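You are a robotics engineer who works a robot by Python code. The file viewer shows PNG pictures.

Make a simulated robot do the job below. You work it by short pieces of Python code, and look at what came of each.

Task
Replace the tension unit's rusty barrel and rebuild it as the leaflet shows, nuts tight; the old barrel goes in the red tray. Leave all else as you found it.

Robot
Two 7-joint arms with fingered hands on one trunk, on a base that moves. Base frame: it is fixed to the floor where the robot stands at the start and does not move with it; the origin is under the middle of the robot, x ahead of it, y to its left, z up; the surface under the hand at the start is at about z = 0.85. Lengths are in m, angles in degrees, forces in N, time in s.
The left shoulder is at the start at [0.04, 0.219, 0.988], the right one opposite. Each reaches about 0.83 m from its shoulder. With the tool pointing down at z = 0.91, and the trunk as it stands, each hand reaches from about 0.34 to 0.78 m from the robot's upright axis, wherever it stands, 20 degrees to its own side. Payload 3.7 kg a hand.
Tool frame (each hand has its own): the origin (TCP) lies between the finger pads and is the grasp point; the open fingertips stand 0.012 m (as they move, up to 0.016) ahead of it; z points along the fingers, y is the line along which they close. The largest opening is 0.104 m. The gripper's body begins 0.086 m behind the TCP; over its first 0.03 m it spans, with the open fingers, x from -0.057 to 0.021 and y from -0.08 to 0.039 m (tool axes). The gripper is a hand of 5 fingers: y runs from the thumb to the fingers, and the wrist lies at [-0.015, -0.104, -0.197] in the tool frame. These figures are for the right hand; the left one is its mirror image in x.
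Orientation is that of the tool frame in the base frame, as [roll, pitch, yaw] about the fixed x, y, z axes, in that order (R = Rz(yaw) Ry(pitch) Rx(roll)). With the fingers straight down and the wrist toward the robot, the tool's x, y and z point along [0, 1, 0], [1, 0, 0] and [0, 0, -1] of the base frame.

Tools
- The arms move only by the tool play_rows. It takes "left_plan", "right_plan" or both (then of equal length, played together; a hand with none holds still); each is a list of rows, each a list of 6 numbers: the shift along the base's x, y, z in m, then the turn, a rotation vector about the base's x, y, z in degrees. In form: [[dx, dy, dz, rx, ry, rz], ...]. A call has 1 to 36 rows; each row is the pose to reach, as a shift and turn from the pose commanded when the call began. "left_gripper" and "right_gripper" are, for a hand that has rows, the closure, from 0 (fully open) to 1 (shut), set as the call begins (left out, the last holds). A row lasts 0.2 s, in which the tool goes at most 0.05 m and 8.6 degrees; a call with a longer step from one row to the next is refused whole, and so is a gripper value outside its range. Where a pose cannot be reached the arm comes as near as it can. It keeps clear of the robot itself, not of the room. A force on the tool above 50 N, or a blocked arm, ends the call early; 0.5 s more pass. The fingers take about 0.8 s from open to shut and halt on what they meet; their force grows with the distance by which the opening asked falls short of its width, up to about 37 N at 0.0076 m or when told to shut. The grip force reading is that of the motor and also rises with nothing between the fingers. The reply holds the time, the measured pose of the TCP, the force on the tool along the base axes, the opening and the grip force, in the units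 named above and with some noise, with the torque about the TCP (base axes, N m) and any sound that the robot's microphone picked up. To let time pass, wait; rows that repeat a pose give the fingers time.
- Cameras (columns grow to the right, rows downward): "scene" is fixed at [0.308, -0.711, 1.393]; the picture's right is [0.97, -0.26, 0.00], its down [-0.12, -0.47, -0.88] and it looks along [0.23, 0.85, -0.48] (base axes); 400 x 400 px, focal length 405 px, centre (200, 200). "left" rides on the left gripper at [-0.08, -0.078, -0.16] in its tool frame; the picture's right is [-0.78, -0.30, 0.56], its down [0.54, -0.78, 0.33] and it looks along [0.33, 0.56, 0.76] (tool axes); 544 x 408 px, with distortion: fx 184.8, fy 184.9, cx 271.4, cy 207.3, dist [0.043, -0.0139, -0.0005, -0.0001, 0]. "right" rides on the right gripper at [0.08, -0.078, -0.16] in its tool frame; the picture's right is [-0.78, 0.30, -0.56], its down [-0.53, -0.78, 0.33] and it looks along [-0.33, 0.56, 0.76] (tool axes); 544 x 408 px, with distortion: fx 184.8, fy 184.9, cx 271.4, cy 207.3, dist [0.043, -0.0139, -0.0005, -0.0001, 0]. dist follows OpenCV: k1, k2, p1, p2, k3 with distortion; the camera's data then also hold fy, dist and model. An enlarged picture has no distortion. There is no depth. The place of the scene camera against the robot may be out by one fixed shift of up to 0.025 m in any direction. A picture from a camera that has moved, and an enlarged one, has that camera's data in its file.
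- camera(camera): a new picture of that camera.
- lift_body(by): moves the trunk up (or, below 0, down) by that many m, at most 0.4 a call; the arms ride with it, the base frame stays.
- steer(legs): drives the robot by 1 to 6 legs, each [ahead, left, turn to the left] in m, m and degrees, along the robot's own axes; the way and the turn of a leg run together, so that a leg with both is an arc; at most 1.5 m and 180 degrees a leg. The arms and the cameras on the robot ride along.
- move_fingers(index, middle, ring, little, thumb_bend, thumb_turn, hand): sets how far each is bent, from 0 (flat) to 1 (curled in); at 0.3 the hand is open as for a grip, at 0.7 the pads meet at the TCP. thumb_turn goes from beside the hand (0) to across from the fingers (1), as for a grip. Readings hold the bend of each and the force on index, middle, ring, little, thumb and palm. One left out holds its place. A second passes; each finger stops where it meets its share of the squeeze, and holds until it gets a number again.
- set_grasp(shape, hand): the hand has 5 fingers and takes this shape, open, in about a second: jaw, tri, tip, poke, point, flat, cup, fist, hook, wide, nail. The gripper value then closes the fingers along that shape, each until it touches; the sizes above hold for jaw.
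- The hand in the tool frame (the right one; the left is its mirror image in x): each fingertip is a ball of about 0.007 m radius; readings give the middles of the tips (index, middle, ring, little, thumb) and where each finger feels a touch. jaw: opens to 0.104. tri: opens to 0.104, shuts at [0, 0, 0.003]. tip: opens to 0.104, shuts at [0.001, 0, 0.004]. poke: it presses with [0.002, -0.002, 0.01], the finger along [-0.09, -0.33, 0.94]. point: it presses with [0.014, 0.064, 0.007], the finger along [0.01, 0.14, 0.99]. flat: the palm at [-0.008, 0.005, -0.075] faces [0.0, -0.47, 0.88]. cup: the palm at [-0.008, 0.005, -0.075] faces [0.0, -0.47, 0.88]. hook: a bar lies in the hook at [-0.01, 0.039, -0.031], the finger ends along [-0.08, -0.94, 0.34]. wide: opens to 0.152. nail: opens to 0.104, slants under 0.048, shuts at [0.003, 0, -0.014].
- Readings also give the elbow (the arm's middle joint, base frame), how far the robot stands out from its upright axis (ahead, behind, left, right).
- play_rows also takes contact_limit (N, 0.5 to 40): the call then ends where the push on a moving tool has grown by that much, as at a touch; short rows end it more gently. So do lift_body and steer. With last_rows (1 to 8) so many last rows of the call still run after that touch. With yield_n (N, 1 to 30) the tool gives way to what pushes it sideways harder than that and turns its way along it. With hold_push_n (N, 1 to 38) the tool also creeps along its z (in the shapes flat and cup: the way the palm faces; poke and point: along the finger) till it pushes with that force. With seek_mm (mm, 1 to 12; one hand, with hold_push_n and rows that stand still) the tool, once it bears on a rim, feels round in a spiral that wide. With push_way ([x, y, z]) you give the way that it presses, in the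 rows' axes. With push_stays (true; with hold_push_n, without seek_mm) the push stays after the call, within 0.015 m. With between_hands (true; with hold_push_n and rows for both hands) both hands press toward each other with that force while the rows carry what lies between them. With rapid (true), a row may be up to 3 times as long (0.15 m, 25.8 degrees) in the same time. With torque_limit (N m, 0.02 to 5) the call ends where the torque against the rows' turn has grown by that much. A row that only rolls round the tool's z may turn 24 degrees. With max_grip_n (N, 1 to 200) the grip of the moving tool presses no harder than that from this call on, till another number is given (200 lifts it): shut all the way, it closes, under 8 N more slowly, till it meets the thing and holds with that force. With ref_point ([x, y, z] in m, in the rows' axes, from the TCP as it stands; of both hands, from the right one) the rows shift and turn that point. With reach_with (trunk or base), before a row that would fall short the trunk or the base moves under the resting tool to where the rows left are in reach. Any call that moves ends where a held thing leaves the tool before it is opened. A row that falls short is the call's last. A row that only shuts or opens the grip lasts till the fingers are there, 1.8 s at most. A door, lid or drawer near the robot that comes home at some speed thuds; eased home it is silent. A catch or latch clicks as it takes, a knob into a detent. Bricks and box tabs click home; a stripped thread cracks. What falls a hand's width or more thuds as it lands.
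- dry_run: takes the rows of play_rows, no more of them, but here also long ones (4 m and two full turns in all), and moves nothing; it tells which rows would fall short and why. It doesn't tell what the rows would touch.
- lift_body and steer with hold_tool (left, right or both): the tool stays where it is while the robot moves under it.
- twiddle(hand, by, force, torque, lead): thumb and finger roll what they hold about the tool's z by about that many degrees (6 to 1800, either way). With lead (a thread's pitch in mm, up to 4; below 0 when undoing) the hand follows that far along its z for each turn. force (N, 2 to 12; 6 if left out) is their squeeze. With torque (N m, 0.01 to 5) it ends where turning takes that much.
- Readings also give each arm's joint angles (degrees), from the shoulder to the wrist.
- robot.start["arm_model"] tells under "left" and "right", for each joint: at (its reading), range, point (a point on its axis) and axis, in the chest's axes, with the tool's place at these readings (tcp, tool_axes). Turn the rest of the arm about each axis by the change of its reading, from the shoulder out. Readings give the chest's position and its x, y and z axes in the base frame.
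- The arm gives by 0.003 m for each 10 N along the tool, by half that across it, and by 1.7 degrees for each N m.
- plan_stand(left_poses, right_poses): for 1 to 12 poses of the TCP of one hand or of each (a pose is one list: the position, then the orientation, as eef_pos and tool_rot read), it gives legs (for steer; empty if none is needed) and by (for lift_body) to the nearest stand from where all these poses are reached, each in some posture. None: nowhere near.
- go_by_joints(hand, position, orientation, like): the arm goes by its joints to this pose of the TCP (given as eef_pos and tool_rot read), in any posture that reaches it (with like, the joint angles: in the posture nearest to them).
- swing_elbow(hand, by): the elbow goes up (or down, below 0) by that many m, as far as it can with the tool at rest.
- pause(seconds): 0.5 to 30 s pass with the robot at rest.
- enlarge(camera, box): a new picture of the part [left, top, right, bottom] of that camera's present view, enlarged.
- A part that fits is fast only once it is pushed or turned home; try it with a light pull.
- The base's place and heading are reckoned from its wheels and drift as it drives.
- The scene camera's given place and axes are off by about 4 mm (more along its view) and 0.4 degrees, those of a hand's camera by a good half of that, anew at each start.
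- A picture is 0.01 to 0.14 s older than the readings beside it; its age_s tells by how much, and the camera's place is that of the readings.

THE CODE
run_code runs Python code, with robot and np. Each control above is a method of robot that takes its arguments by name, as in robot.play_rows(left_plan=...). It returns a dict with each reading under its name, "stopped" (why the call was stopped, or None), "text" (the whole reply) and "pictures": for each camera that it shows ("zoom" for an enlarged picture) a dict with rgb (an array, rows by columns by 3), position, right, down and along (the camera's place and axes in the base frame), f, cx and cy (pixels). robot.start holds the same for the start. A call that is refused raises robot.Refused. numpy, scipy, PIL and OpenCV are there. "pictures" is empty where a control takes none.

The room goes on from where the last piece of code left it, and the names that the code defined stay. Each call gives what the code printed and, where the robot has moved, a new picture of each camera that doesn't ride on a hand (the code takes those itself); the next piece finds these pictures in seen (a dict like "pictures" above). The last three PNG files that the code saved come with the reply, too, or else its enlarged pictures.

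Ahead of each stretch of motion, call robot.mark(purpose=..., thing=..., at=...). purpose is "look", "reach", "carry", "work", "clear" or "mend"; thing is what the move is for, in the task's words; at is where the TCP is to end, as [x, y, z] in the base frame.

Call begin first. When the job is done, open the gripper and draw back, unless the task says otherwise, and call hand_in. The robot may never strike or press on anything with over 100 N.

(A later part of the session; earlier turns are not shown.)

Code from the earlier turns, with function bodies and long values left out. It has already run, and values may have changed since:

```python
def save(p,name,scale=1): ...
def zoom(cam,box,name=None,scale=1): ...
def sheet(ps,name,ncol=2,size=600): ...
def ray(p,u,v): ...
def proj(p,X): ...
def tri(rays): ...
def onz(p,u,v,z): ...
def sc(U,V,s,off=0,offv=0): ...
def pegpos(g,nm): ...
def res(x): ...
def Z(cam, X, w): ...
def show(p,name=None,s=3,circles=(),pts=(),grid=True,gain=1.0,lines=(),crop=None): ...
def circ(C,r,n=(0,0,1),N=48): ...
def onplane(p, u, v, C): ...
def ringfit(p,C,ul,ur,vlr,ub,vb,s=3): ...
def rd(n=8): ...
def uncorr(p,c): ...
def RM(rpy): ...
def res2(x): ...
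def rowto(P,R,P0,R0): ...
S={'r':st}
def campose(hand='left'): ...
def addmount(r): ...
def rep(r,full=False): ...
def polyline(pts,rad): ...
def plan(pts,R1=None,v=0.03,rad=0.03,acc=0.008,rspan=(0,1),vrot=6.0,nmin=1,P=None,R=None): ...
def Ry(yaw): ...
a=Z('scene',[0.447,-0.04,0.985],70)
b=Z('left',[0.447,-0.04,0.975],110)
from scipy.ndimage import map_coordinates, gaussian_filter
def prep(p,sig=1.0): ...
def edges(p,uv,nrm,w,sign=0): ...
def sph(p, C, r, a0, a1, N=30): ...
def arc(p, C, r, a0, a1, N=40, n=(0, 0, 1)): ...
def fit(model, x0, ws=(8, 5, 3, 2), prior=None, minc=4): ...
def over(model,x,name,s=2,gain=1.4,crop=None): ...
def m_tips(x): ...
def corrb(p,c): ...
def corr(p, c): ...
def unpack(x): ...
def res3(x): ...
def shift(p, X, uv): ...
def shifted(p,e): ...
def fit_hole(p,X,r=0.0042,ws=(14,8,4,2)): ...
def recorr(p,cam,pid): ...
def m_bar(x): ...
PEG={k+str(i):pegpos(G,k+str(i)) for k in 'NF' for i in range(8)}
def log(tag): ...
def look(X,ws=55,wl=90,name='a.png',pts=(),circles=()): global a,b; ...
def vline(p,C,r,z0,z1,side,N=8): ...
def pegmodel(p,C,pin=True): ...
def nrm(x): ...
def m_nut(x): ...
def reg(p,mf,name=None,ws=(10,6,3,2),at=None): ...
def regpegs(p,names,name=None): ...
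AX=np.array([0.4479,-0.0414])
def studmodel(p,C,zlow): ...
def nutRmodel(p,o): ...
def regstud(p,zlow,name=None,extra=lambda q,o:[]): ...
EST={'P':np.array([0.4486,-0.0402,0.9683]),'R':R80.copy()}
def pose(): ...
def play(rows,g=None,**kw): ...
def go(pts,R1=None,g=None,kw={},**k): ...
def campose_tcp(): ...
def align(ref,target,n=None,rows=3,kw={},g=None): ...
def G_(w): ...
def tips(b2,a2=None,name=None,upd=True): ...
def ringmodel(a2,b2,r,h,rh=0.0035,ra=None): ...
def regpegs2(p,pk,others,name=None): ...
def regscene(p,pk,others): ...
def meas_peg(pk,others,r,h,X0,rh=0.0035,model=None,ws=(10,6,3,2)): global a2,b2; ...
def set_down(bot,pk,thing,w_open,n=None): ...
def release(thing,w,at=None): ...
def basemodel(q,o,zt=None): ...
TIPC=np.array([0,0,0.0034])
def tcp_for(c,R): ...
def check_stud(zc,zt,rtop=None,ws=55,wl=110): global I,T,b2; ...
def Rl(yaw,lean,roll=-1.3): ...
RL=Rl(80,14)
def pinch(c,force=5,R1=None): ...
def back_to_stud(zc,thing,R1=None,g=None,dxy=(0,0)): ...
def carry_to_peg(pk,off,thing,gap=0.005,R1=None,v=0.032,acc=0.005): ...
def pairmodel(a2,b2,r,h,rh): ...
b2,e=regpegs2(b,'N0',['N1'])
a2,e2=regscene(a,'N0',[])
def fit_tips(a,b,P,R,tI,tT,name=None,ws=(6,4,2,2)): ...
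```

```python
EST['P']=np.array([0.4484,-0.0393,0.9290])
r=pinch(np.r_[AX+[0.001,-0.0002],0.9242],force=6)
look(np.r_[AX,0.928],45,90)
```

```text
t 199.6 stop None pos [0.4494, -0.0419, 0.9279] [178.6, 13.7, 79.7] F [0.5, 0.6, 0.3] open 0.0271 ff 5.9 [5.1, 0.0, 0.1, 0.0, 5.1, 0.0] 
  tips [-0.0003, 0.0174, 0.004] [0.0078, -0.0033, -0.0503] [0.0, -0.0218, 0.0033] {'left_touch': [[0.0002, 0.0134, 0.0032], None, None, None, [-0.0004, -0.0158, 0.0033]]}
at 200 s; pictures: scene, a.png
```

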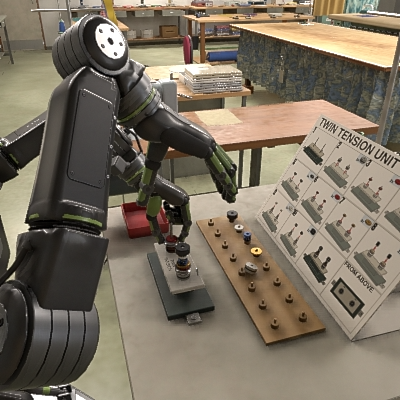

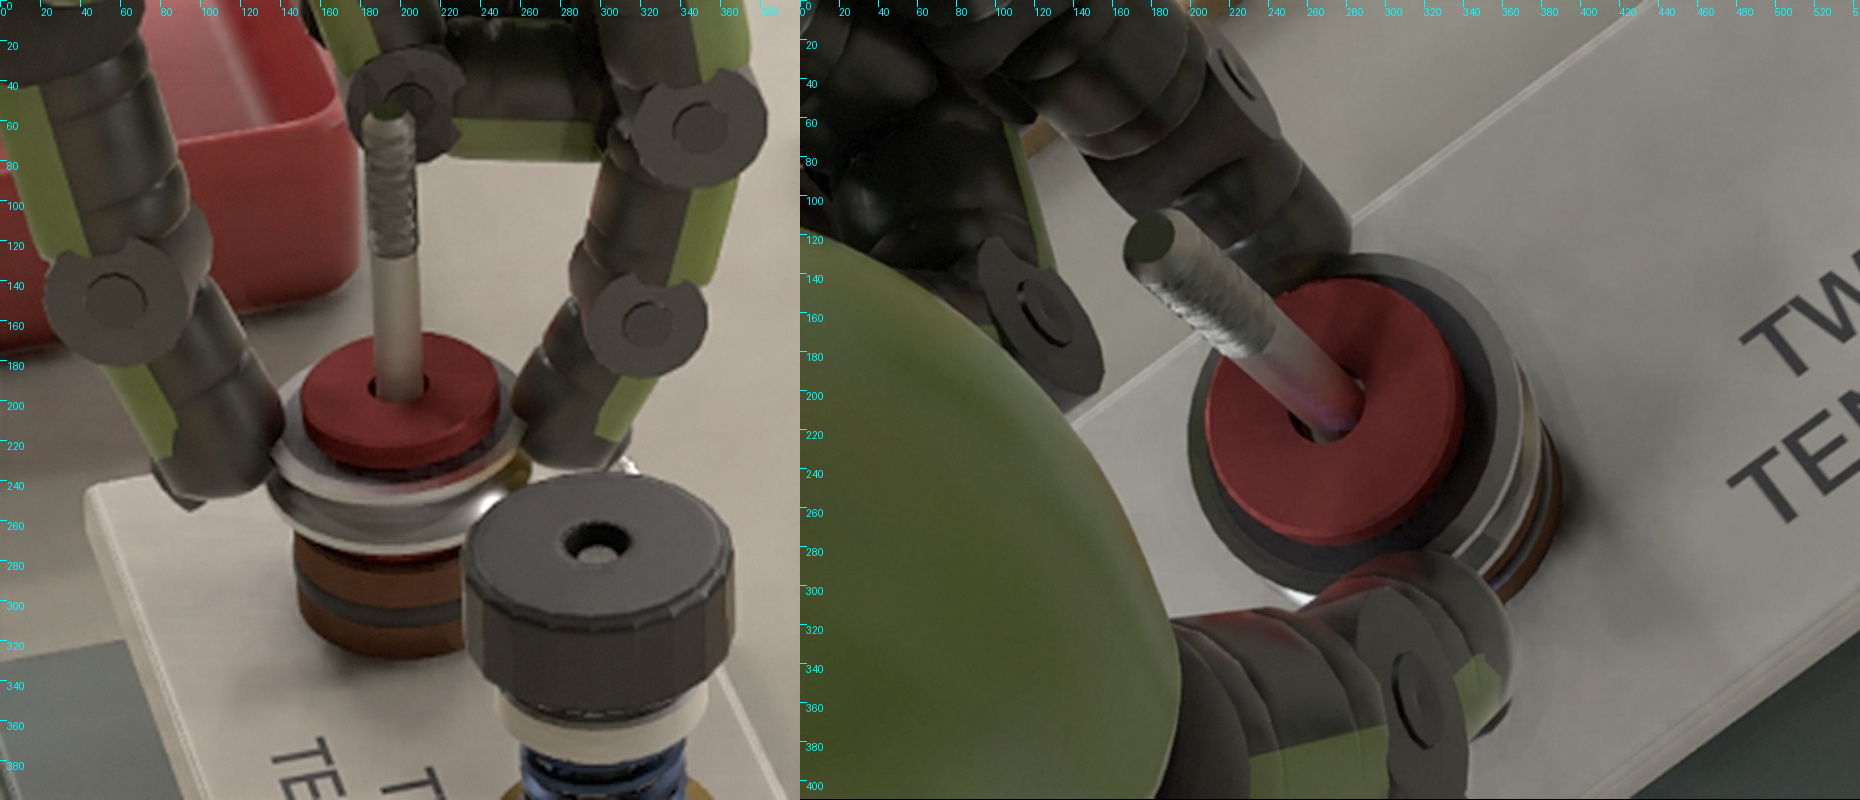

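```python
robot.mark(purpose='carry',thing='upper disc with its felt',at=[float(PEG['N0'][0]),float(PEG['N0'][1]),0.876])
z0=EST['P'][2]
r=play([[0,0,z,0,0,0] for z in (0.002,0.006,0.010,0.014,0.017,0.020,0.023,0.026,0.029,0.032,0.034)],contact_limit=2.0)
look(np.r_[AX,EST['P'][2]-0.003],45,90)
```

```text
t 202.1 stop None pos [0.4506, -0.0418, 0.9614] [178.4, 13.8, 79.8] F [0.4, 0.6, 0.2] open 0.0256 ff 6.2 [5.9, 0.0, 0.1, 0.0, 5.5, 0.1] 
  tips [-0.0003, 0.0174, 0.004] [0.0079, -0.0018, -0.0586] [0.0, -0.0218, 0.0033] {'left_touch': [[0.0, 0.0127, 0.0037], None, None, None, [-0.0002, -0.0156, 0.0031]]}
at 202 s; pictures: scene, a.png
```

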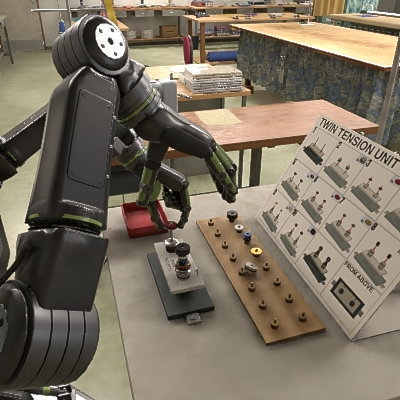

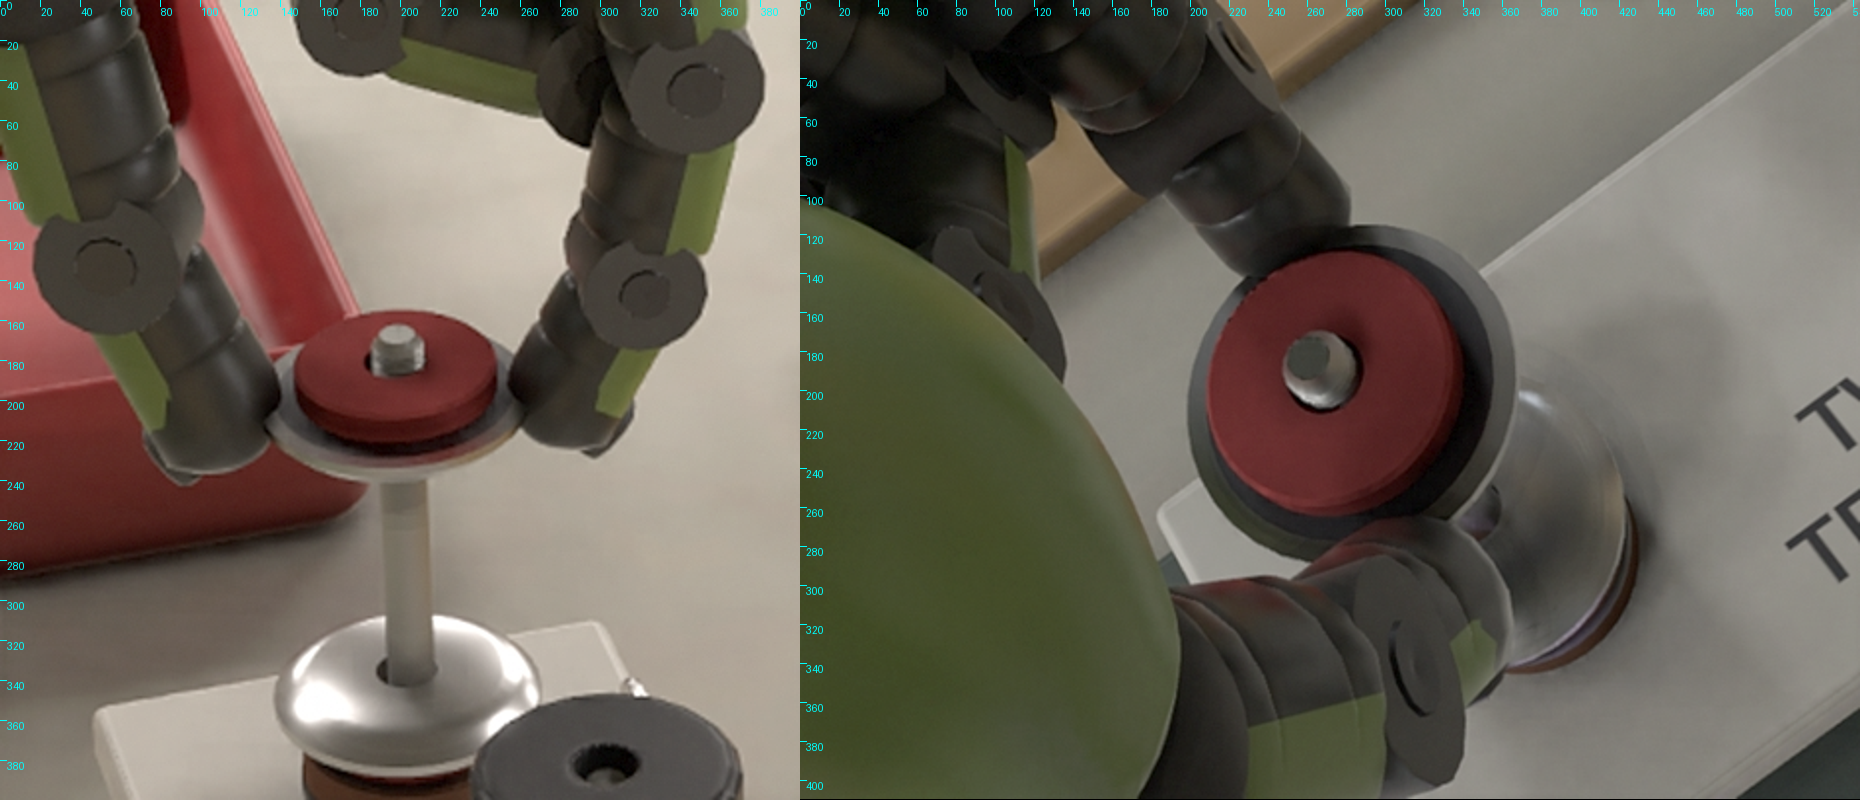

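```python
off=np.r_[AX+[-0.0003,0],0.9553]-EST['P']; print(off)
r=carry_to_peg('N0',off,'upper disc with its felt',v=0.022,acc=0.003); F=PEG['N0']
def meas_pair_peg(pk,others,X0):
    global a2,b2
    F=PEG[pk]; b2,e=regpegs2(b,pk,others); a2,e2=regscene(a,pk,[]); print(e,e2)
    m=pairmodel(a2,b2,0,0,0); x=fit(m,np.r_[X0,0,0,0,0],prior=[.02]*3+[.0005]*2+[.001]*2); n=nrm(x[3:5]); over(m,x,'a.png',1.9)
    bot=x[:3]-n*0.0081+np.r_[x[5:7],0]; print(x,n,'disc bottom-peg',(bot-F)*1000,'felt-peg',(x[:3]-F)*1000); return bot,n
if not r['stopped']:
    look(F+[0,0,0.008],45,120,name='b.png')
    bot,n=meas_pair_peg('N0',['N1'],EST['P']+off+[0,0,0.008])
else: look(EST['P'],90,200)
```

```text
[-0.0014 -0.0006 -0.0062]
t 207.9 stop None pos [0.5752, 0.0928, 0.8879] [178.4, 13.8, 79.8] F [-0.4, 0.1, -0.1] open 0.0257 ff 5.4 [5.9, 0.0, 0.1, 0.0, 5.8, 0.0] 
  tips [-0.0003, 0.0174, 0.004] [0.0079, -0.0018, -0.0586] [0.0, -0.0218, 0.0033] {'left_touch': [[0.0002, 0.0136, 0.0036], None, None, None, [0.0002, -0.0161, 0.0036]]}
[0.0001 0.0008 0.0002] [-0.0002 -0.     -0.0001]
[ 0.5733  0.0916  0.8899 -0.0001 -0.0004  0.0014  0.0014] [-0.005  -0.0197  0.9998] disc bottom-peg [ 2.2308 -0.3365  5.2901] felt-peg [ 0.7616 -1.9283 13.3884]
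at 208 s; pictures: scene, b.png, a.png
```

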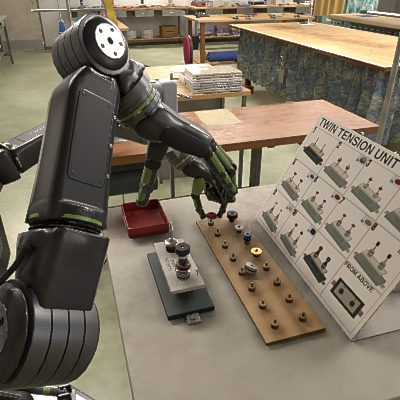

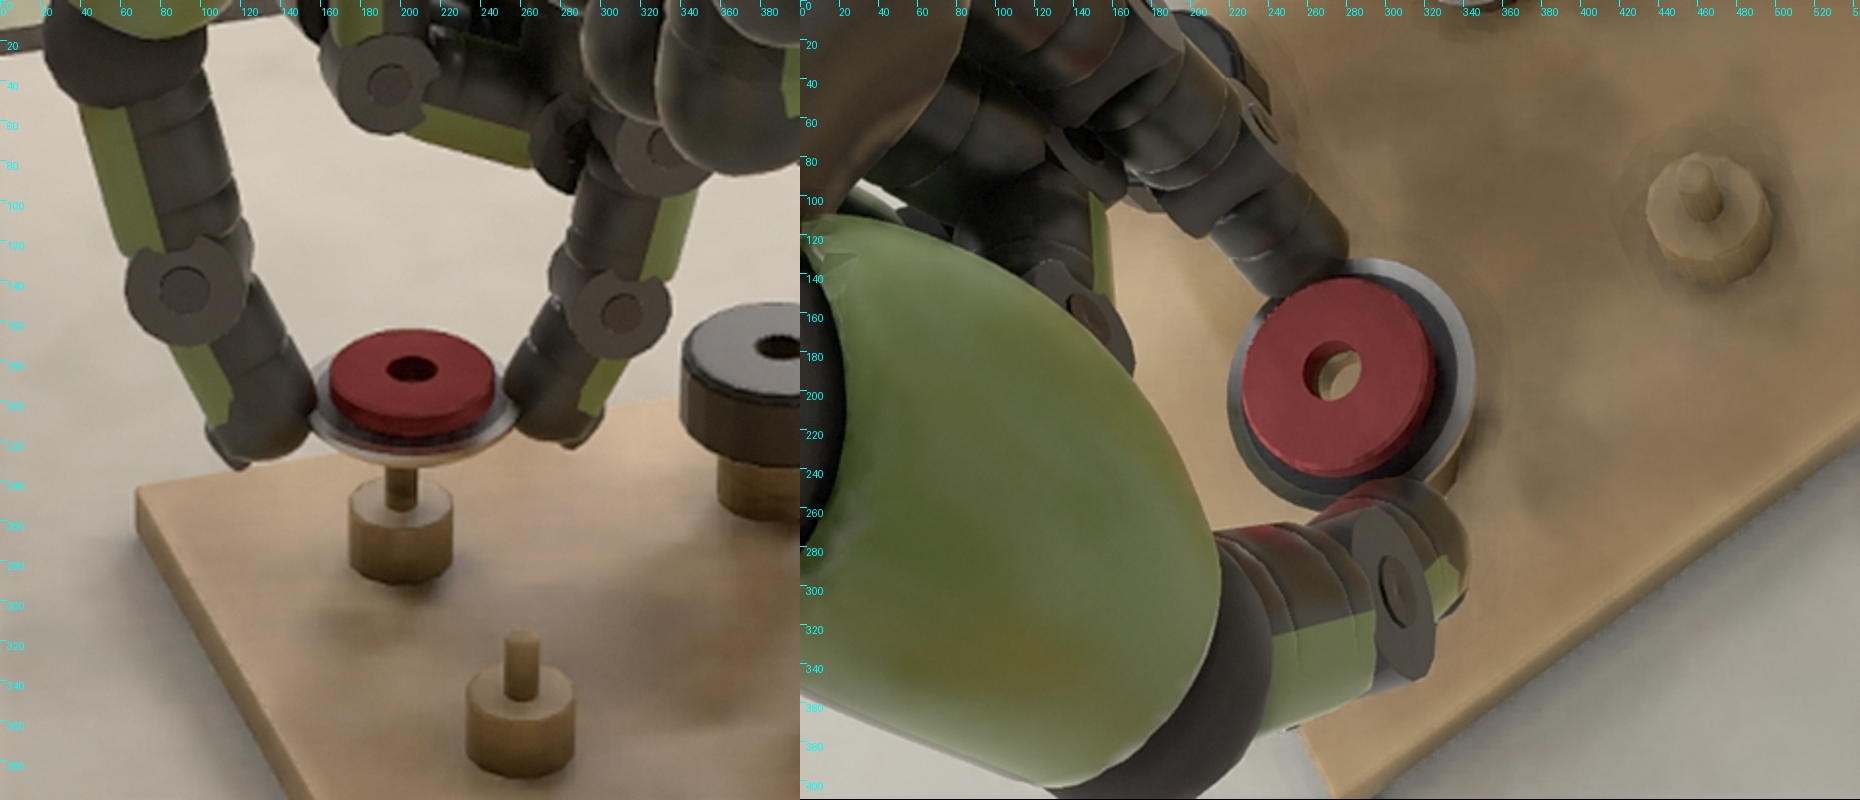

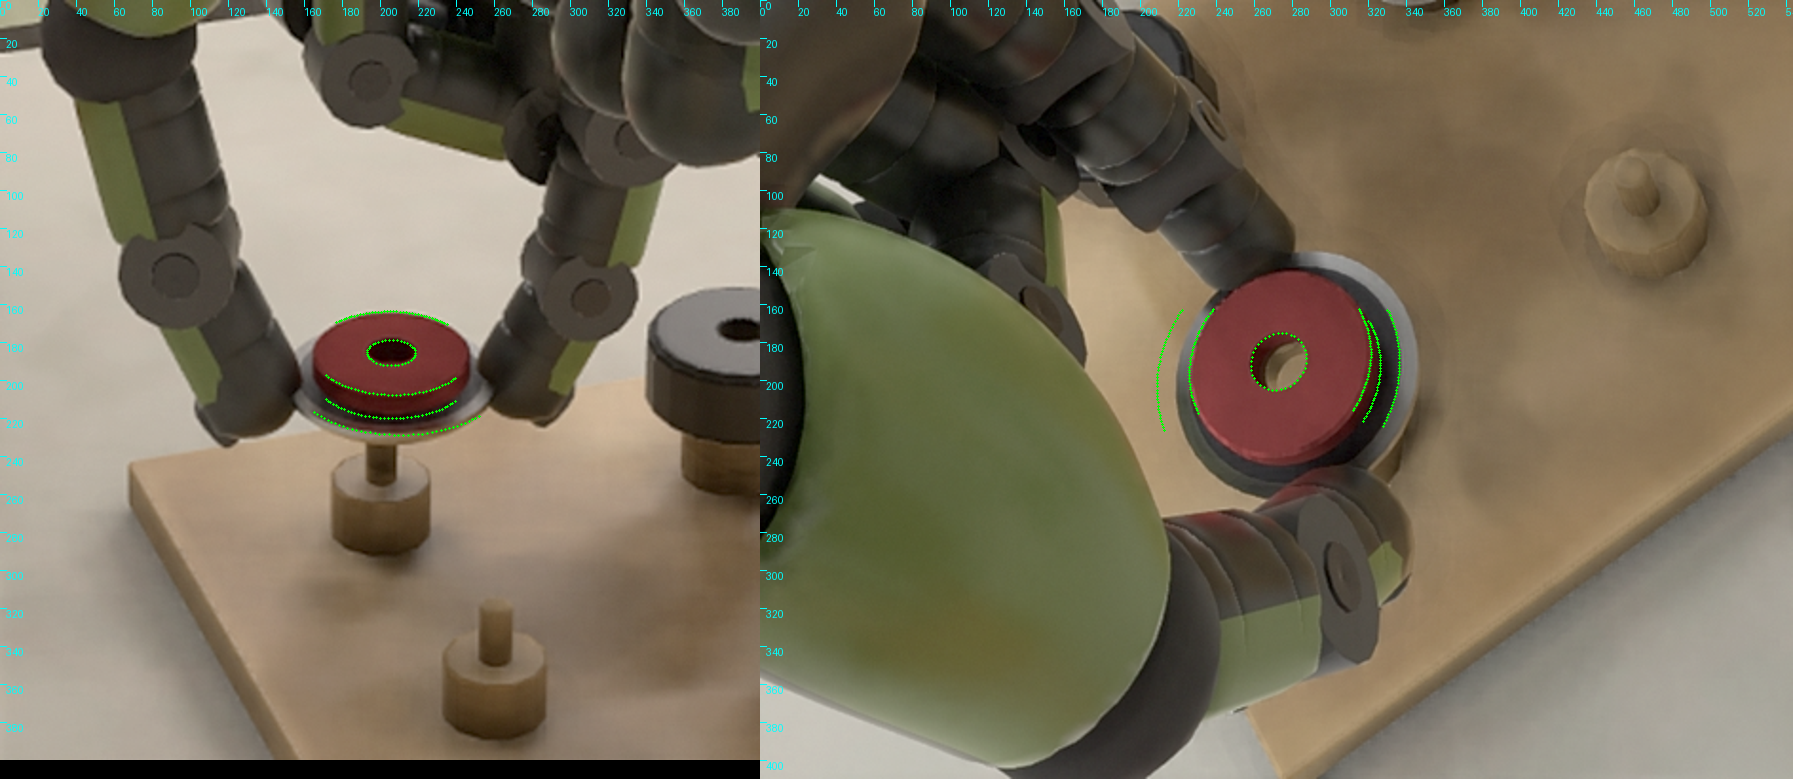

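```python
def score(M):
    sc_=[]
    for p,(Pp,n),sg in M:
        uv=np.atleast_2d(proj(p,Pp)); nn=np.atleast_2d(proj(p,Pp+1e-4*n))-uv; nn/=np.linalg.norm(nn,axis=1)[:,None]
        g=prep(p); f=lambda k:np.stack([map_coordinates(c_,[(uv+k*nn)[:,1],(uv+k*nn)[:,0]],order=1,mode='nearest') for c_ in g],-1)
        d=f(1.2)-f(-1.2); v=np.linalg.norm(d,axis=1) if sg==0 else np.maximum(sg*d.sum(1)/1.7,0)
        sc_.append(np.mean(np.sqrt(np.clip(v,0,40))))
    return np.mean(sc_)
def mfit(m,x0,prior,spread=0.0012,ws=(6,4,2,2),N=14):
    rng=np.random.default_rng(0); res=[]
    for i in range(N):
        x=np.array(x0,float)
        if i: x[:3]+=rng.normal(0,spread,3)
        x=fit(m,x,ws=ws,prior=prior); res.append((score(m(x)),x))
    res.sort(key=lambda t:-t[0]); print('scores',[round(t[0],2) for t in res[:5]])
    return res[0][1]
def pairmodel(a2,b2,*_):
    def m(x):
        n=nrm(x[3:5]); C=x[:3]; D=C-n*0.0042+np.r_[x[5:7],0]
        return [(a2,arc(a2,C,0.0035,0,360,n=n),0),(b2,arc(b2,C,0.0036,0,360,n=n),0),(a2,arc(a2,C-n*0.0002,0.0113,100,260,n=n),0),(a2,arc(a2,C-n*0.0039,0.0113,-70,70,n=n),0),(b2,arc(b2,C-n*0.0003,0.0114,170,260,n=n),0),(b2,arc(b2,C-n*0.0038,0.0114,-10,80,n=n),0),
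          (a2,arc(a2,D-n*0.0012,0.0154,-55,55,n=n),0),(b2,arc(b2,D,0.0155,190,260,n=n),0),(b2,arc(b2,D-n*0.0008,0.0155,15,80,n=n),0)]
    return m
def meas_pair(X0,target):
    m=pairmodel(a2,b2); x=mfit(m,np.r_[X0,0,0,0,0],[.02]*3+[.0005]*2+[.0005]*2); n=nrm(x[3:5]); over(m,x,'a.png',1.9)
    bot=x[:3]-n*0.0082+np.r_[x[5:7],0]; print(x[:3],n,'disc bottom-target',(bot-target)*1000,'felt-target',(x[:3]-n*0.004-target)*1000); return bot,x[:3]-n*0.004,n
bot,fb,n=meas_pair([0.5733,0.0916,0.8899],F)
```

```text
scores [np.float64(5.89), np.float64(5.89), np.float64(5.89), np.float64(5.88), np.float64(5.88)]
[0.5732 0.0917 0.8903] [0.0006 0.0065 1.    ] disc bottom-target [ 0.5939 -2.3713  5.5851] felt-target [ 0.7207 -1.8771  9.785 ]
at 208 s; pictures: a.png
```

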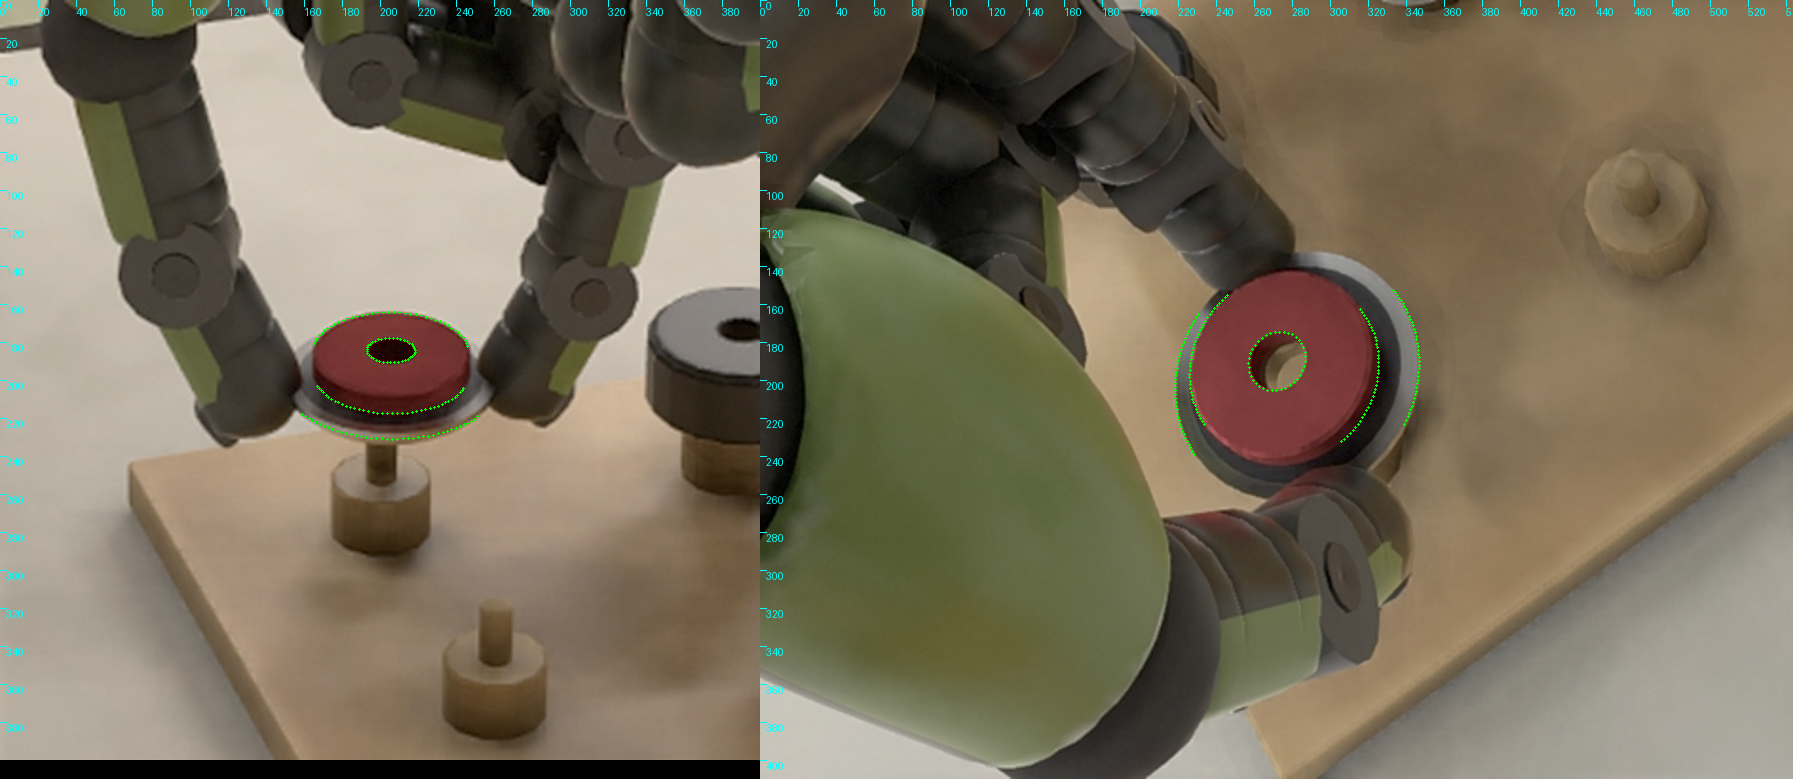

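```python
mid=(bot+fb)/2; mid[2]=bot[2]
align(mid,F+[0,0,0.0018],rows=3)
look(F+[0,0,0.006],45,120,name='b.png')
b2,e=regpegs2(b,'N0',['N1']); a2,e2=regscene(a,'N0',[]); print(e,e2)
bot,fb,n=meas_pair(F+[0,0,0.010],F)
```

```text
t 208.9 stop None pos [0.5758, 0.0964, 0.8852] [178.4, 13.8, 79.8] F [0.6, 0.6, -1.6] open 0.0257 ff 6.7 [5.8, 0.0, 0.0, 0.1, 5.7, 0.0] 
  tips [-0.0003, 0.0174, 0.004] [0.0079, -0.0018, -0.0586] [0.0, -0.0218, 0.0033] {'left_touch': [[-0.0004, 0.0127, 0.0033], None, None, None, [0.0007, -0.0155, 0.0025]]}
[0.0002 0.     0.0001] [-0.0003  0.     -0.0001]
scores [np.float64(5.89), np.float64(5.89), np.float64(5.89), np.float64(5.89), np.float64(5.89)]
[0.5727 0.0947 0.8868] [0.0011 0.0044 1.    ] disc bottom-target [0.1606 0.6603 2.0049] felt-target [0.2421 1.1738 6.2049]
at 209 s; pictures: scene, b.png, a.png
```

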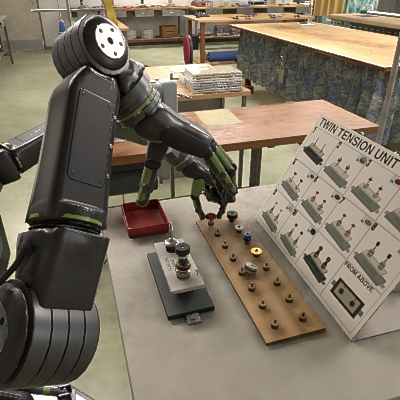

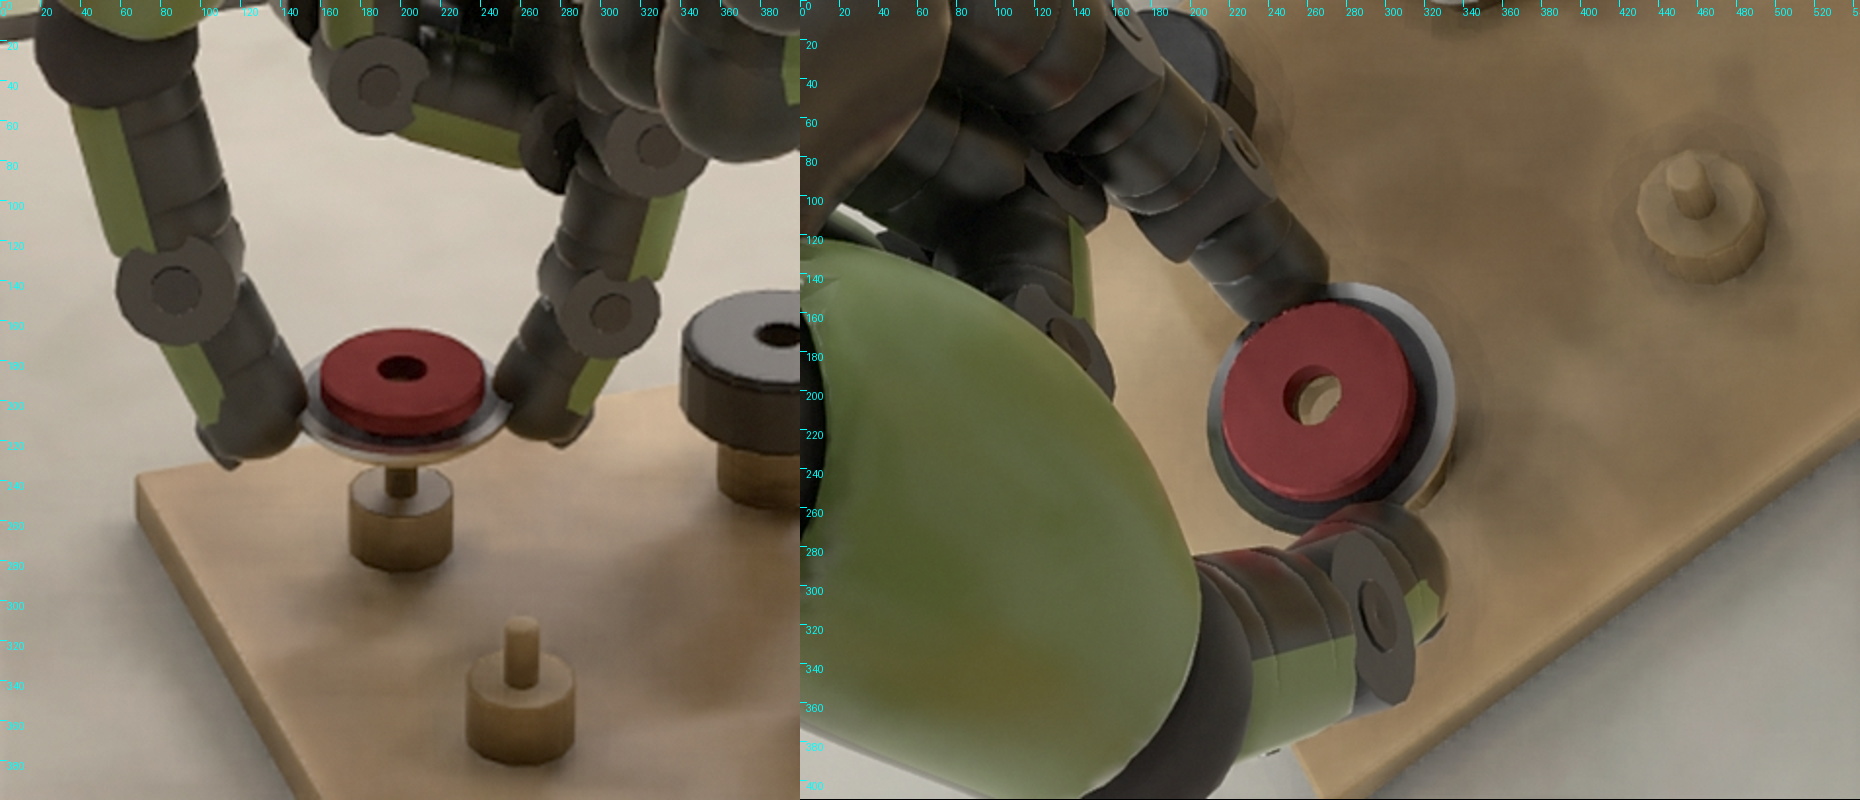

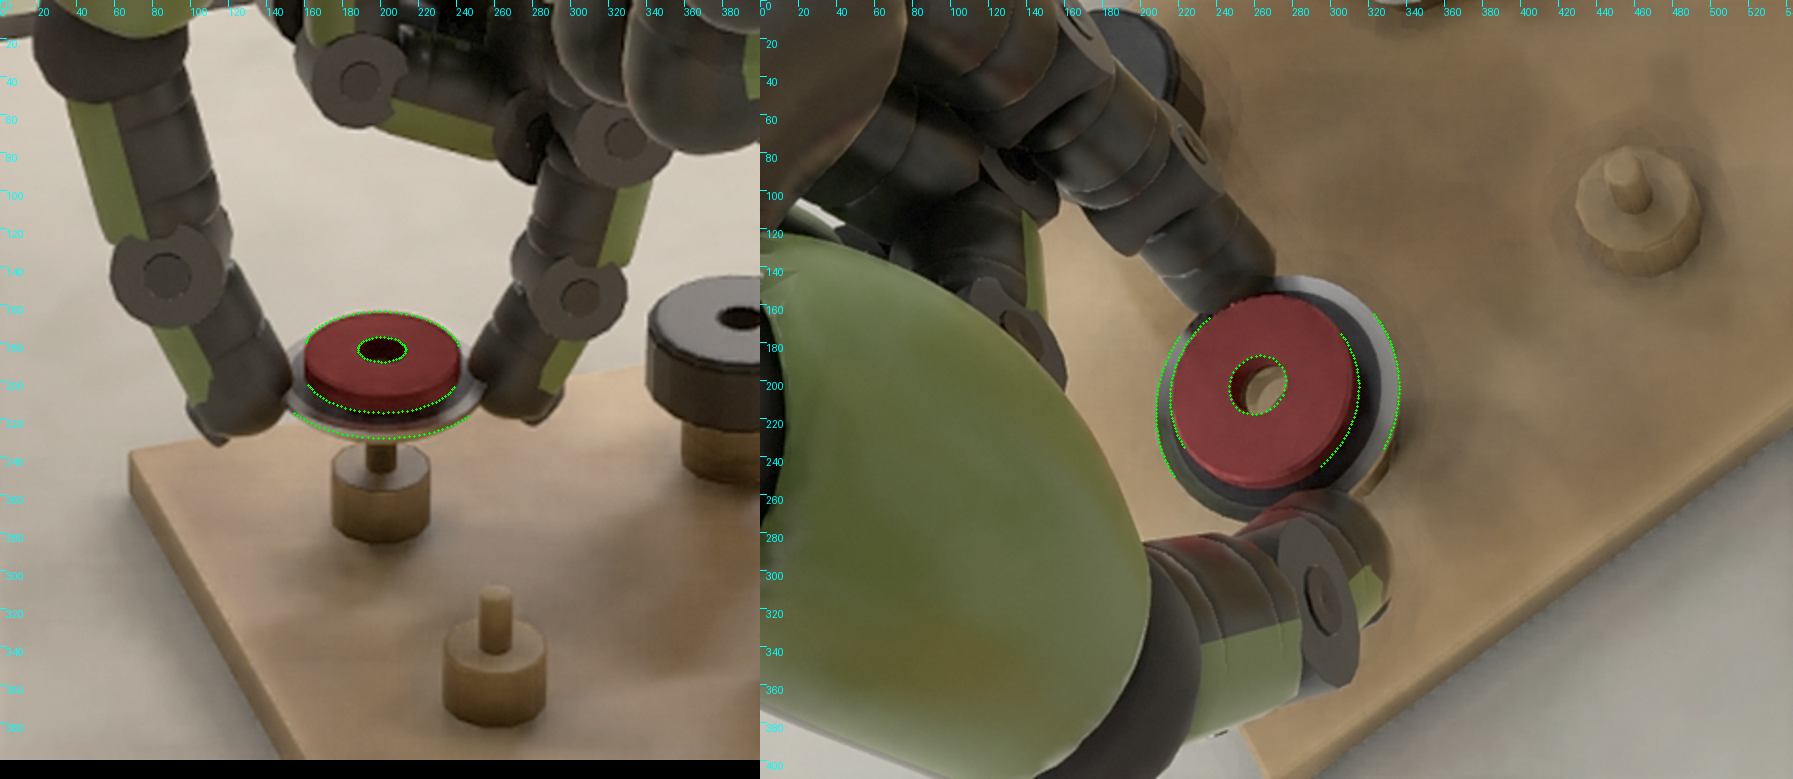

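```python
R50=Rl(48,14)
mid=(bot+fb)/2; mid[2]=bot[2]; mid[1]-=0.0002
r=set_down(mid,'N0','upper disc',0.043)
if not r['stopped']:
    release('upper disc with its felt',0.043)
    ty=R50[:2,1]
    back_to_stud(0.9175,'lower disc',R50,dxy=ty*0.001)
    look(np.r_[AX,0.922],55,110,name='c.png')
    show(Z('scene',PEG['N0'],30),'b.png',1.5)
else: look(F,45,120)
```

```text
t 210.0 stop None pos [0.5747, 0.0939, 0.8736] [178.6, 13.7, 79.8] F [0.1, 0.1, 0.0] open 0.0257 ff 5.9 [5.8, 0.0, 0.0, 0.0, 5.8, 0.1] 
  tips [-0.0003, 0.0174, 0.004] [0.0079, -0.0018, -0.0586] [0.0, -0.0218, 0.0033] {'left_touch': [[-0.0004, 0.013, 0.0044], None, None, None, [-0.0006, -0.0158, 0.0024]]}
t 211.3 stop None pos [0.5747, 0.094, 0.8739] [178.4, 13.6, 79.7] F [-0.8, -1.1, -0.5] open 0.0428 ff 0.1 [0.1, 0.1, 0.0, 0.0, 0.1, 0.0] 
  tips [-0.0002, 0.028, 0.0036] [0.009, -0.0043, -0.0476] [0.0004, -0.0297, 0.003] {}
t 215.4 stop None pos [0.4503, -0.0423, 0.9214] [178.6, 13.5, 48.0] F [0.1, 0.1, -0.3] open 0.043 ff 0.0 [0.0, 0.1, 0.1, 0.0, 0.1, 0.1] 
  tips [0.0006, 0.0291, 0.0038] [0.0087, -0.0043, -0.0475] [0.0004, -0.0297, 0.003] {}
at 215 s; pictures: scene, c.png, b.png
```

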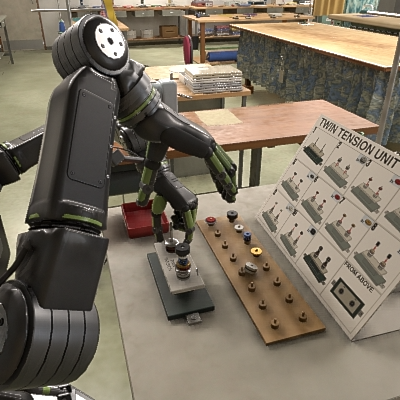

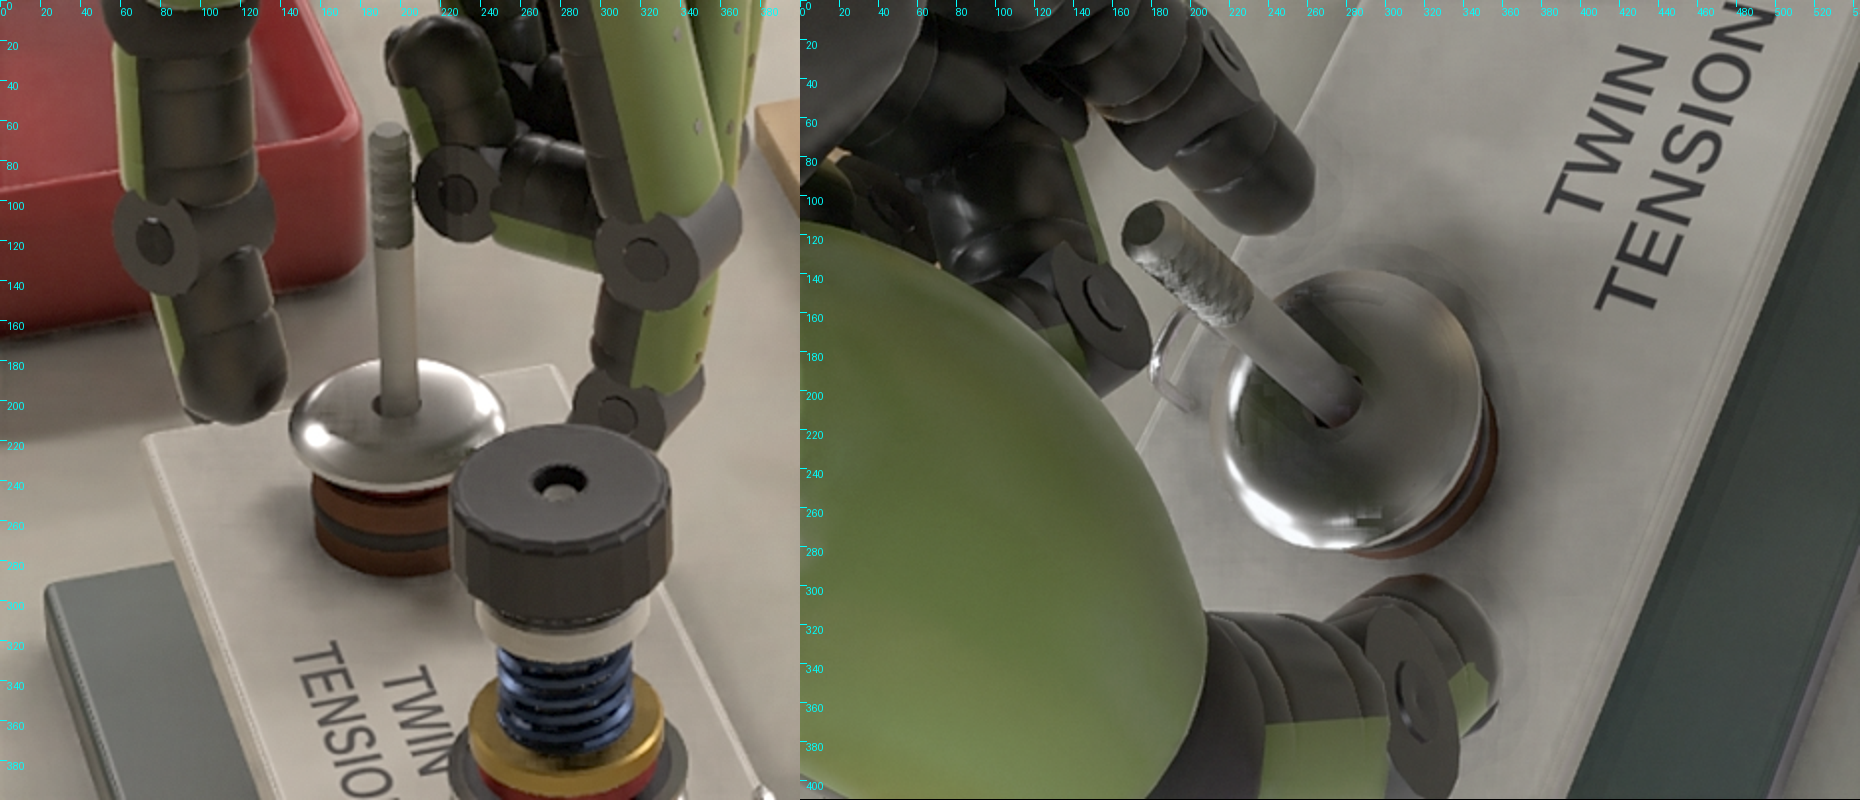

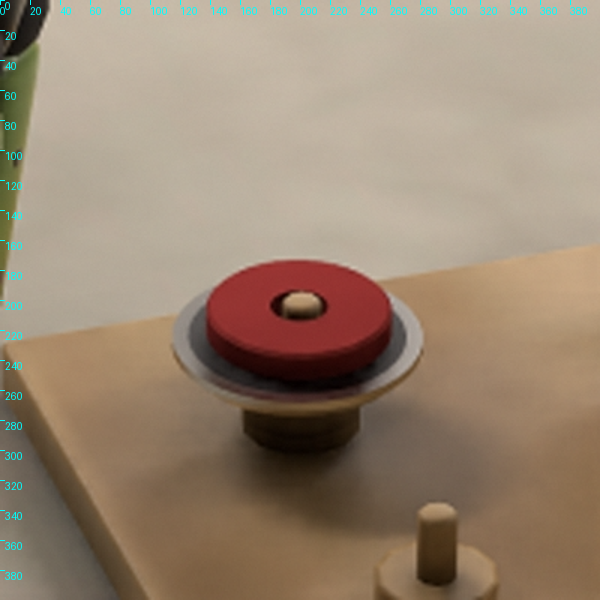

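```python
def check_stud2(zc,zt,ws=55,wl=110,newlook=True,base=True):
    global b2
    if newlook: look(np.r_[AX,zc],ws,wl)
    def mf(q,o):
        C=np.r_[AX,0]+o
        out=[(q,vline(q,C,0.0028,zt+0.005+o[2],0.947+o[2],s_,N=30),0) for s_ in(1,-1)]+[(q,arc(q,C+[0,0,0.948],0.003,-60,60,N=10),0)]
        return out+([(q,arc(q,C+[0,0,0.9009],0.0129,0,80),0)] if base else [])
    b2,e=reg(b,mf,'b.png',at=np.r_[AX,zc]); print('reg',e)
    P,R=pose(); tI,tT=np.array(S['r']['left_fingertips'][0]),np.array(S['r']['left_fingertips'][4]); ty=R[:,1]
    m=lambda x:[(a,sph(a,P+x[:3]+R@tT+ty*x[4],0.008,-20,90),1),(b2,sph(b2,P+x[:3]+R@tI+ty*x[3],0.0068,-20,110),1),(b2,sph(b2,P+x[:3]+R@tT+ty*x[4],0.0079,-100,10),1)]
    x=mfit(m,np.zeros(5),[.003]*3+[.0003]*2,N=10); over(m,x,'a.png',1.8)
    v=P+x[:3]+ty*(x[3]+x[4])/2; rd_=(np.array(S['r']['left_eef_pos'])+campose_tcp())/2
    EST['P']=0.6*v+0.2*P+0.2*rd_; print('vision',v,x[3:],'est',P,'read',np.array(S['r']['left_eef_pos']),'cam',campose_tcp(),'\n-> pinch centre',EST['P']+R@TIPC,'from axis, tool x/y mm',1000*(EST['P']+R@TIPC-np.r_[AX,0])[:2]@np.c_[[-ty[1],ty[0]],ty[:2]])
check_stud2(0.922,0.921,newlook=False)
```

```text
reg [-0.0008  0.0009 -0.0005]
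scores [np.float64(6.13), np.float64(6.12), np.float64(6.12), np.float64(6.11), np.float64(6.11)]
vision [ 0.4494 -0.0411  0.9218] [ 0. -0.] est [ 0.4491 -0.0414  0.9208] read [ 0.4503 -0.0423  0.9214] cam [ 0.4509 -0.0422  0.9208] 
-> pinch centre [ 0.4491 -0.042   0.9181] from axis, tool x/y mm [0.3089 1.3128]
at 215 s; pictures: b.png, a.png
```

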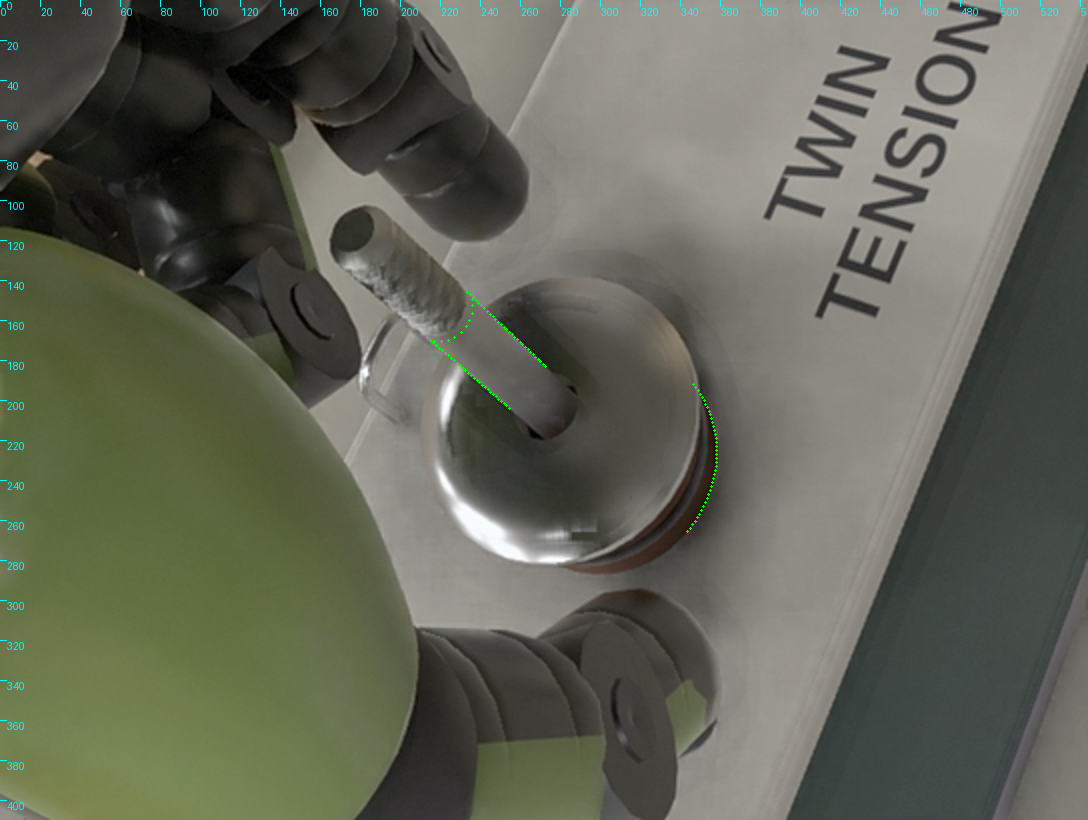

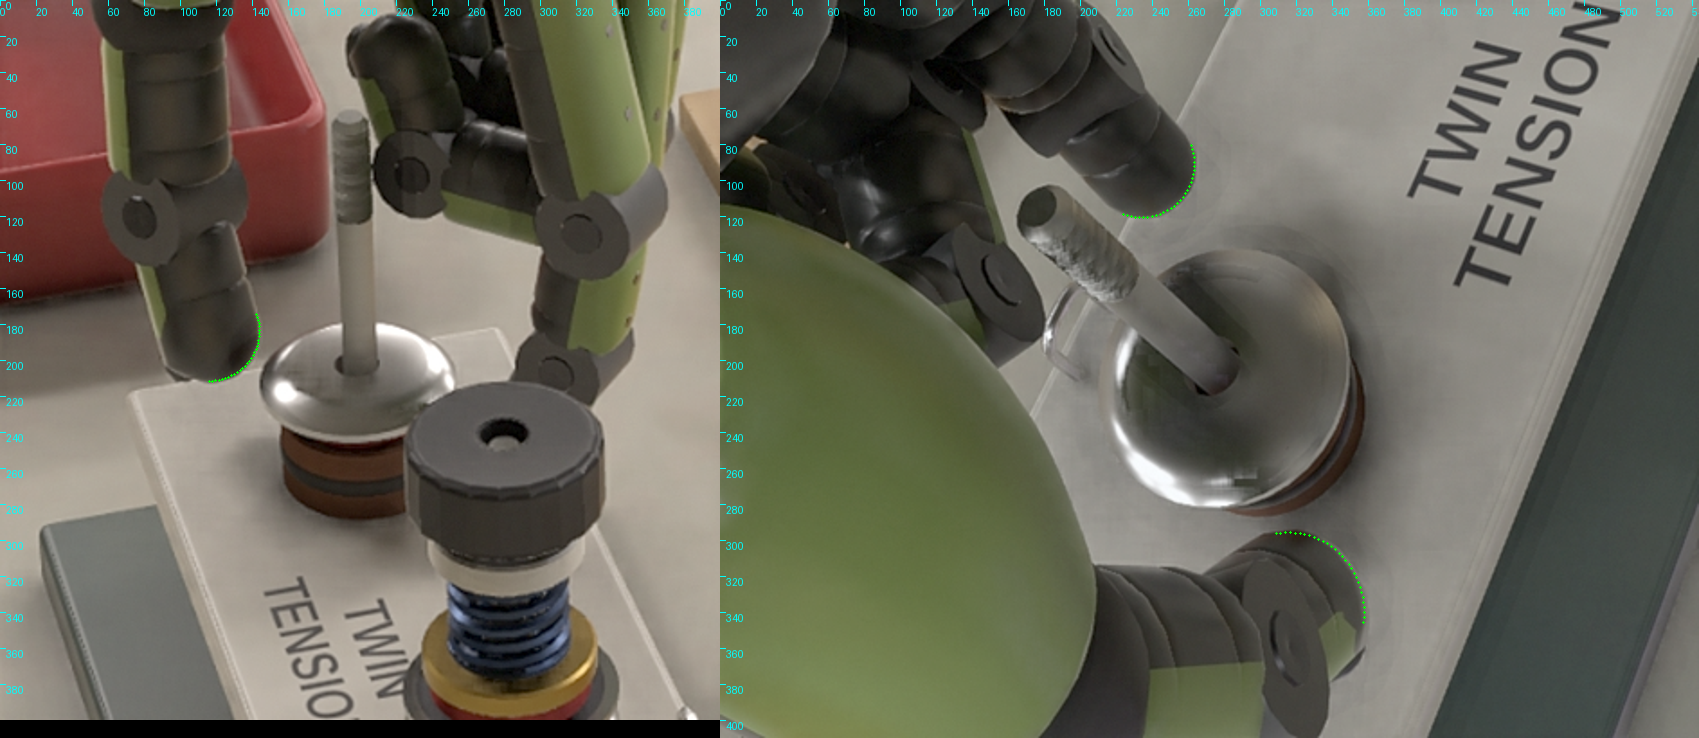

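```python
r=pinch(np.r_[AX+ty*0.001,0.9172],force=6)
look(np.r_[AX,0.922],45,90)
```

```text
t 217.8 stop None pos [0.4501, -0.0433, 0.9203] [178.6, 13.5, 48.0] F [-1.2, -0.3, -0.3] open 0.022 ff 6.4 [4.3, 0.0, 0.1, 0.1, 4.6, 0.0] 
  tips [-0.001, 0.0156, 0.0029] [0.009, -0.002, -0.0591] [-0.0003, -0.0205, 0.0021] {'left_touch': [[-0.0017, 0.0105, 0.0028], None, None, None, [0.0005, -0.0149, 0.0011]]}
at 218 s; pictures: scene, a.png
```

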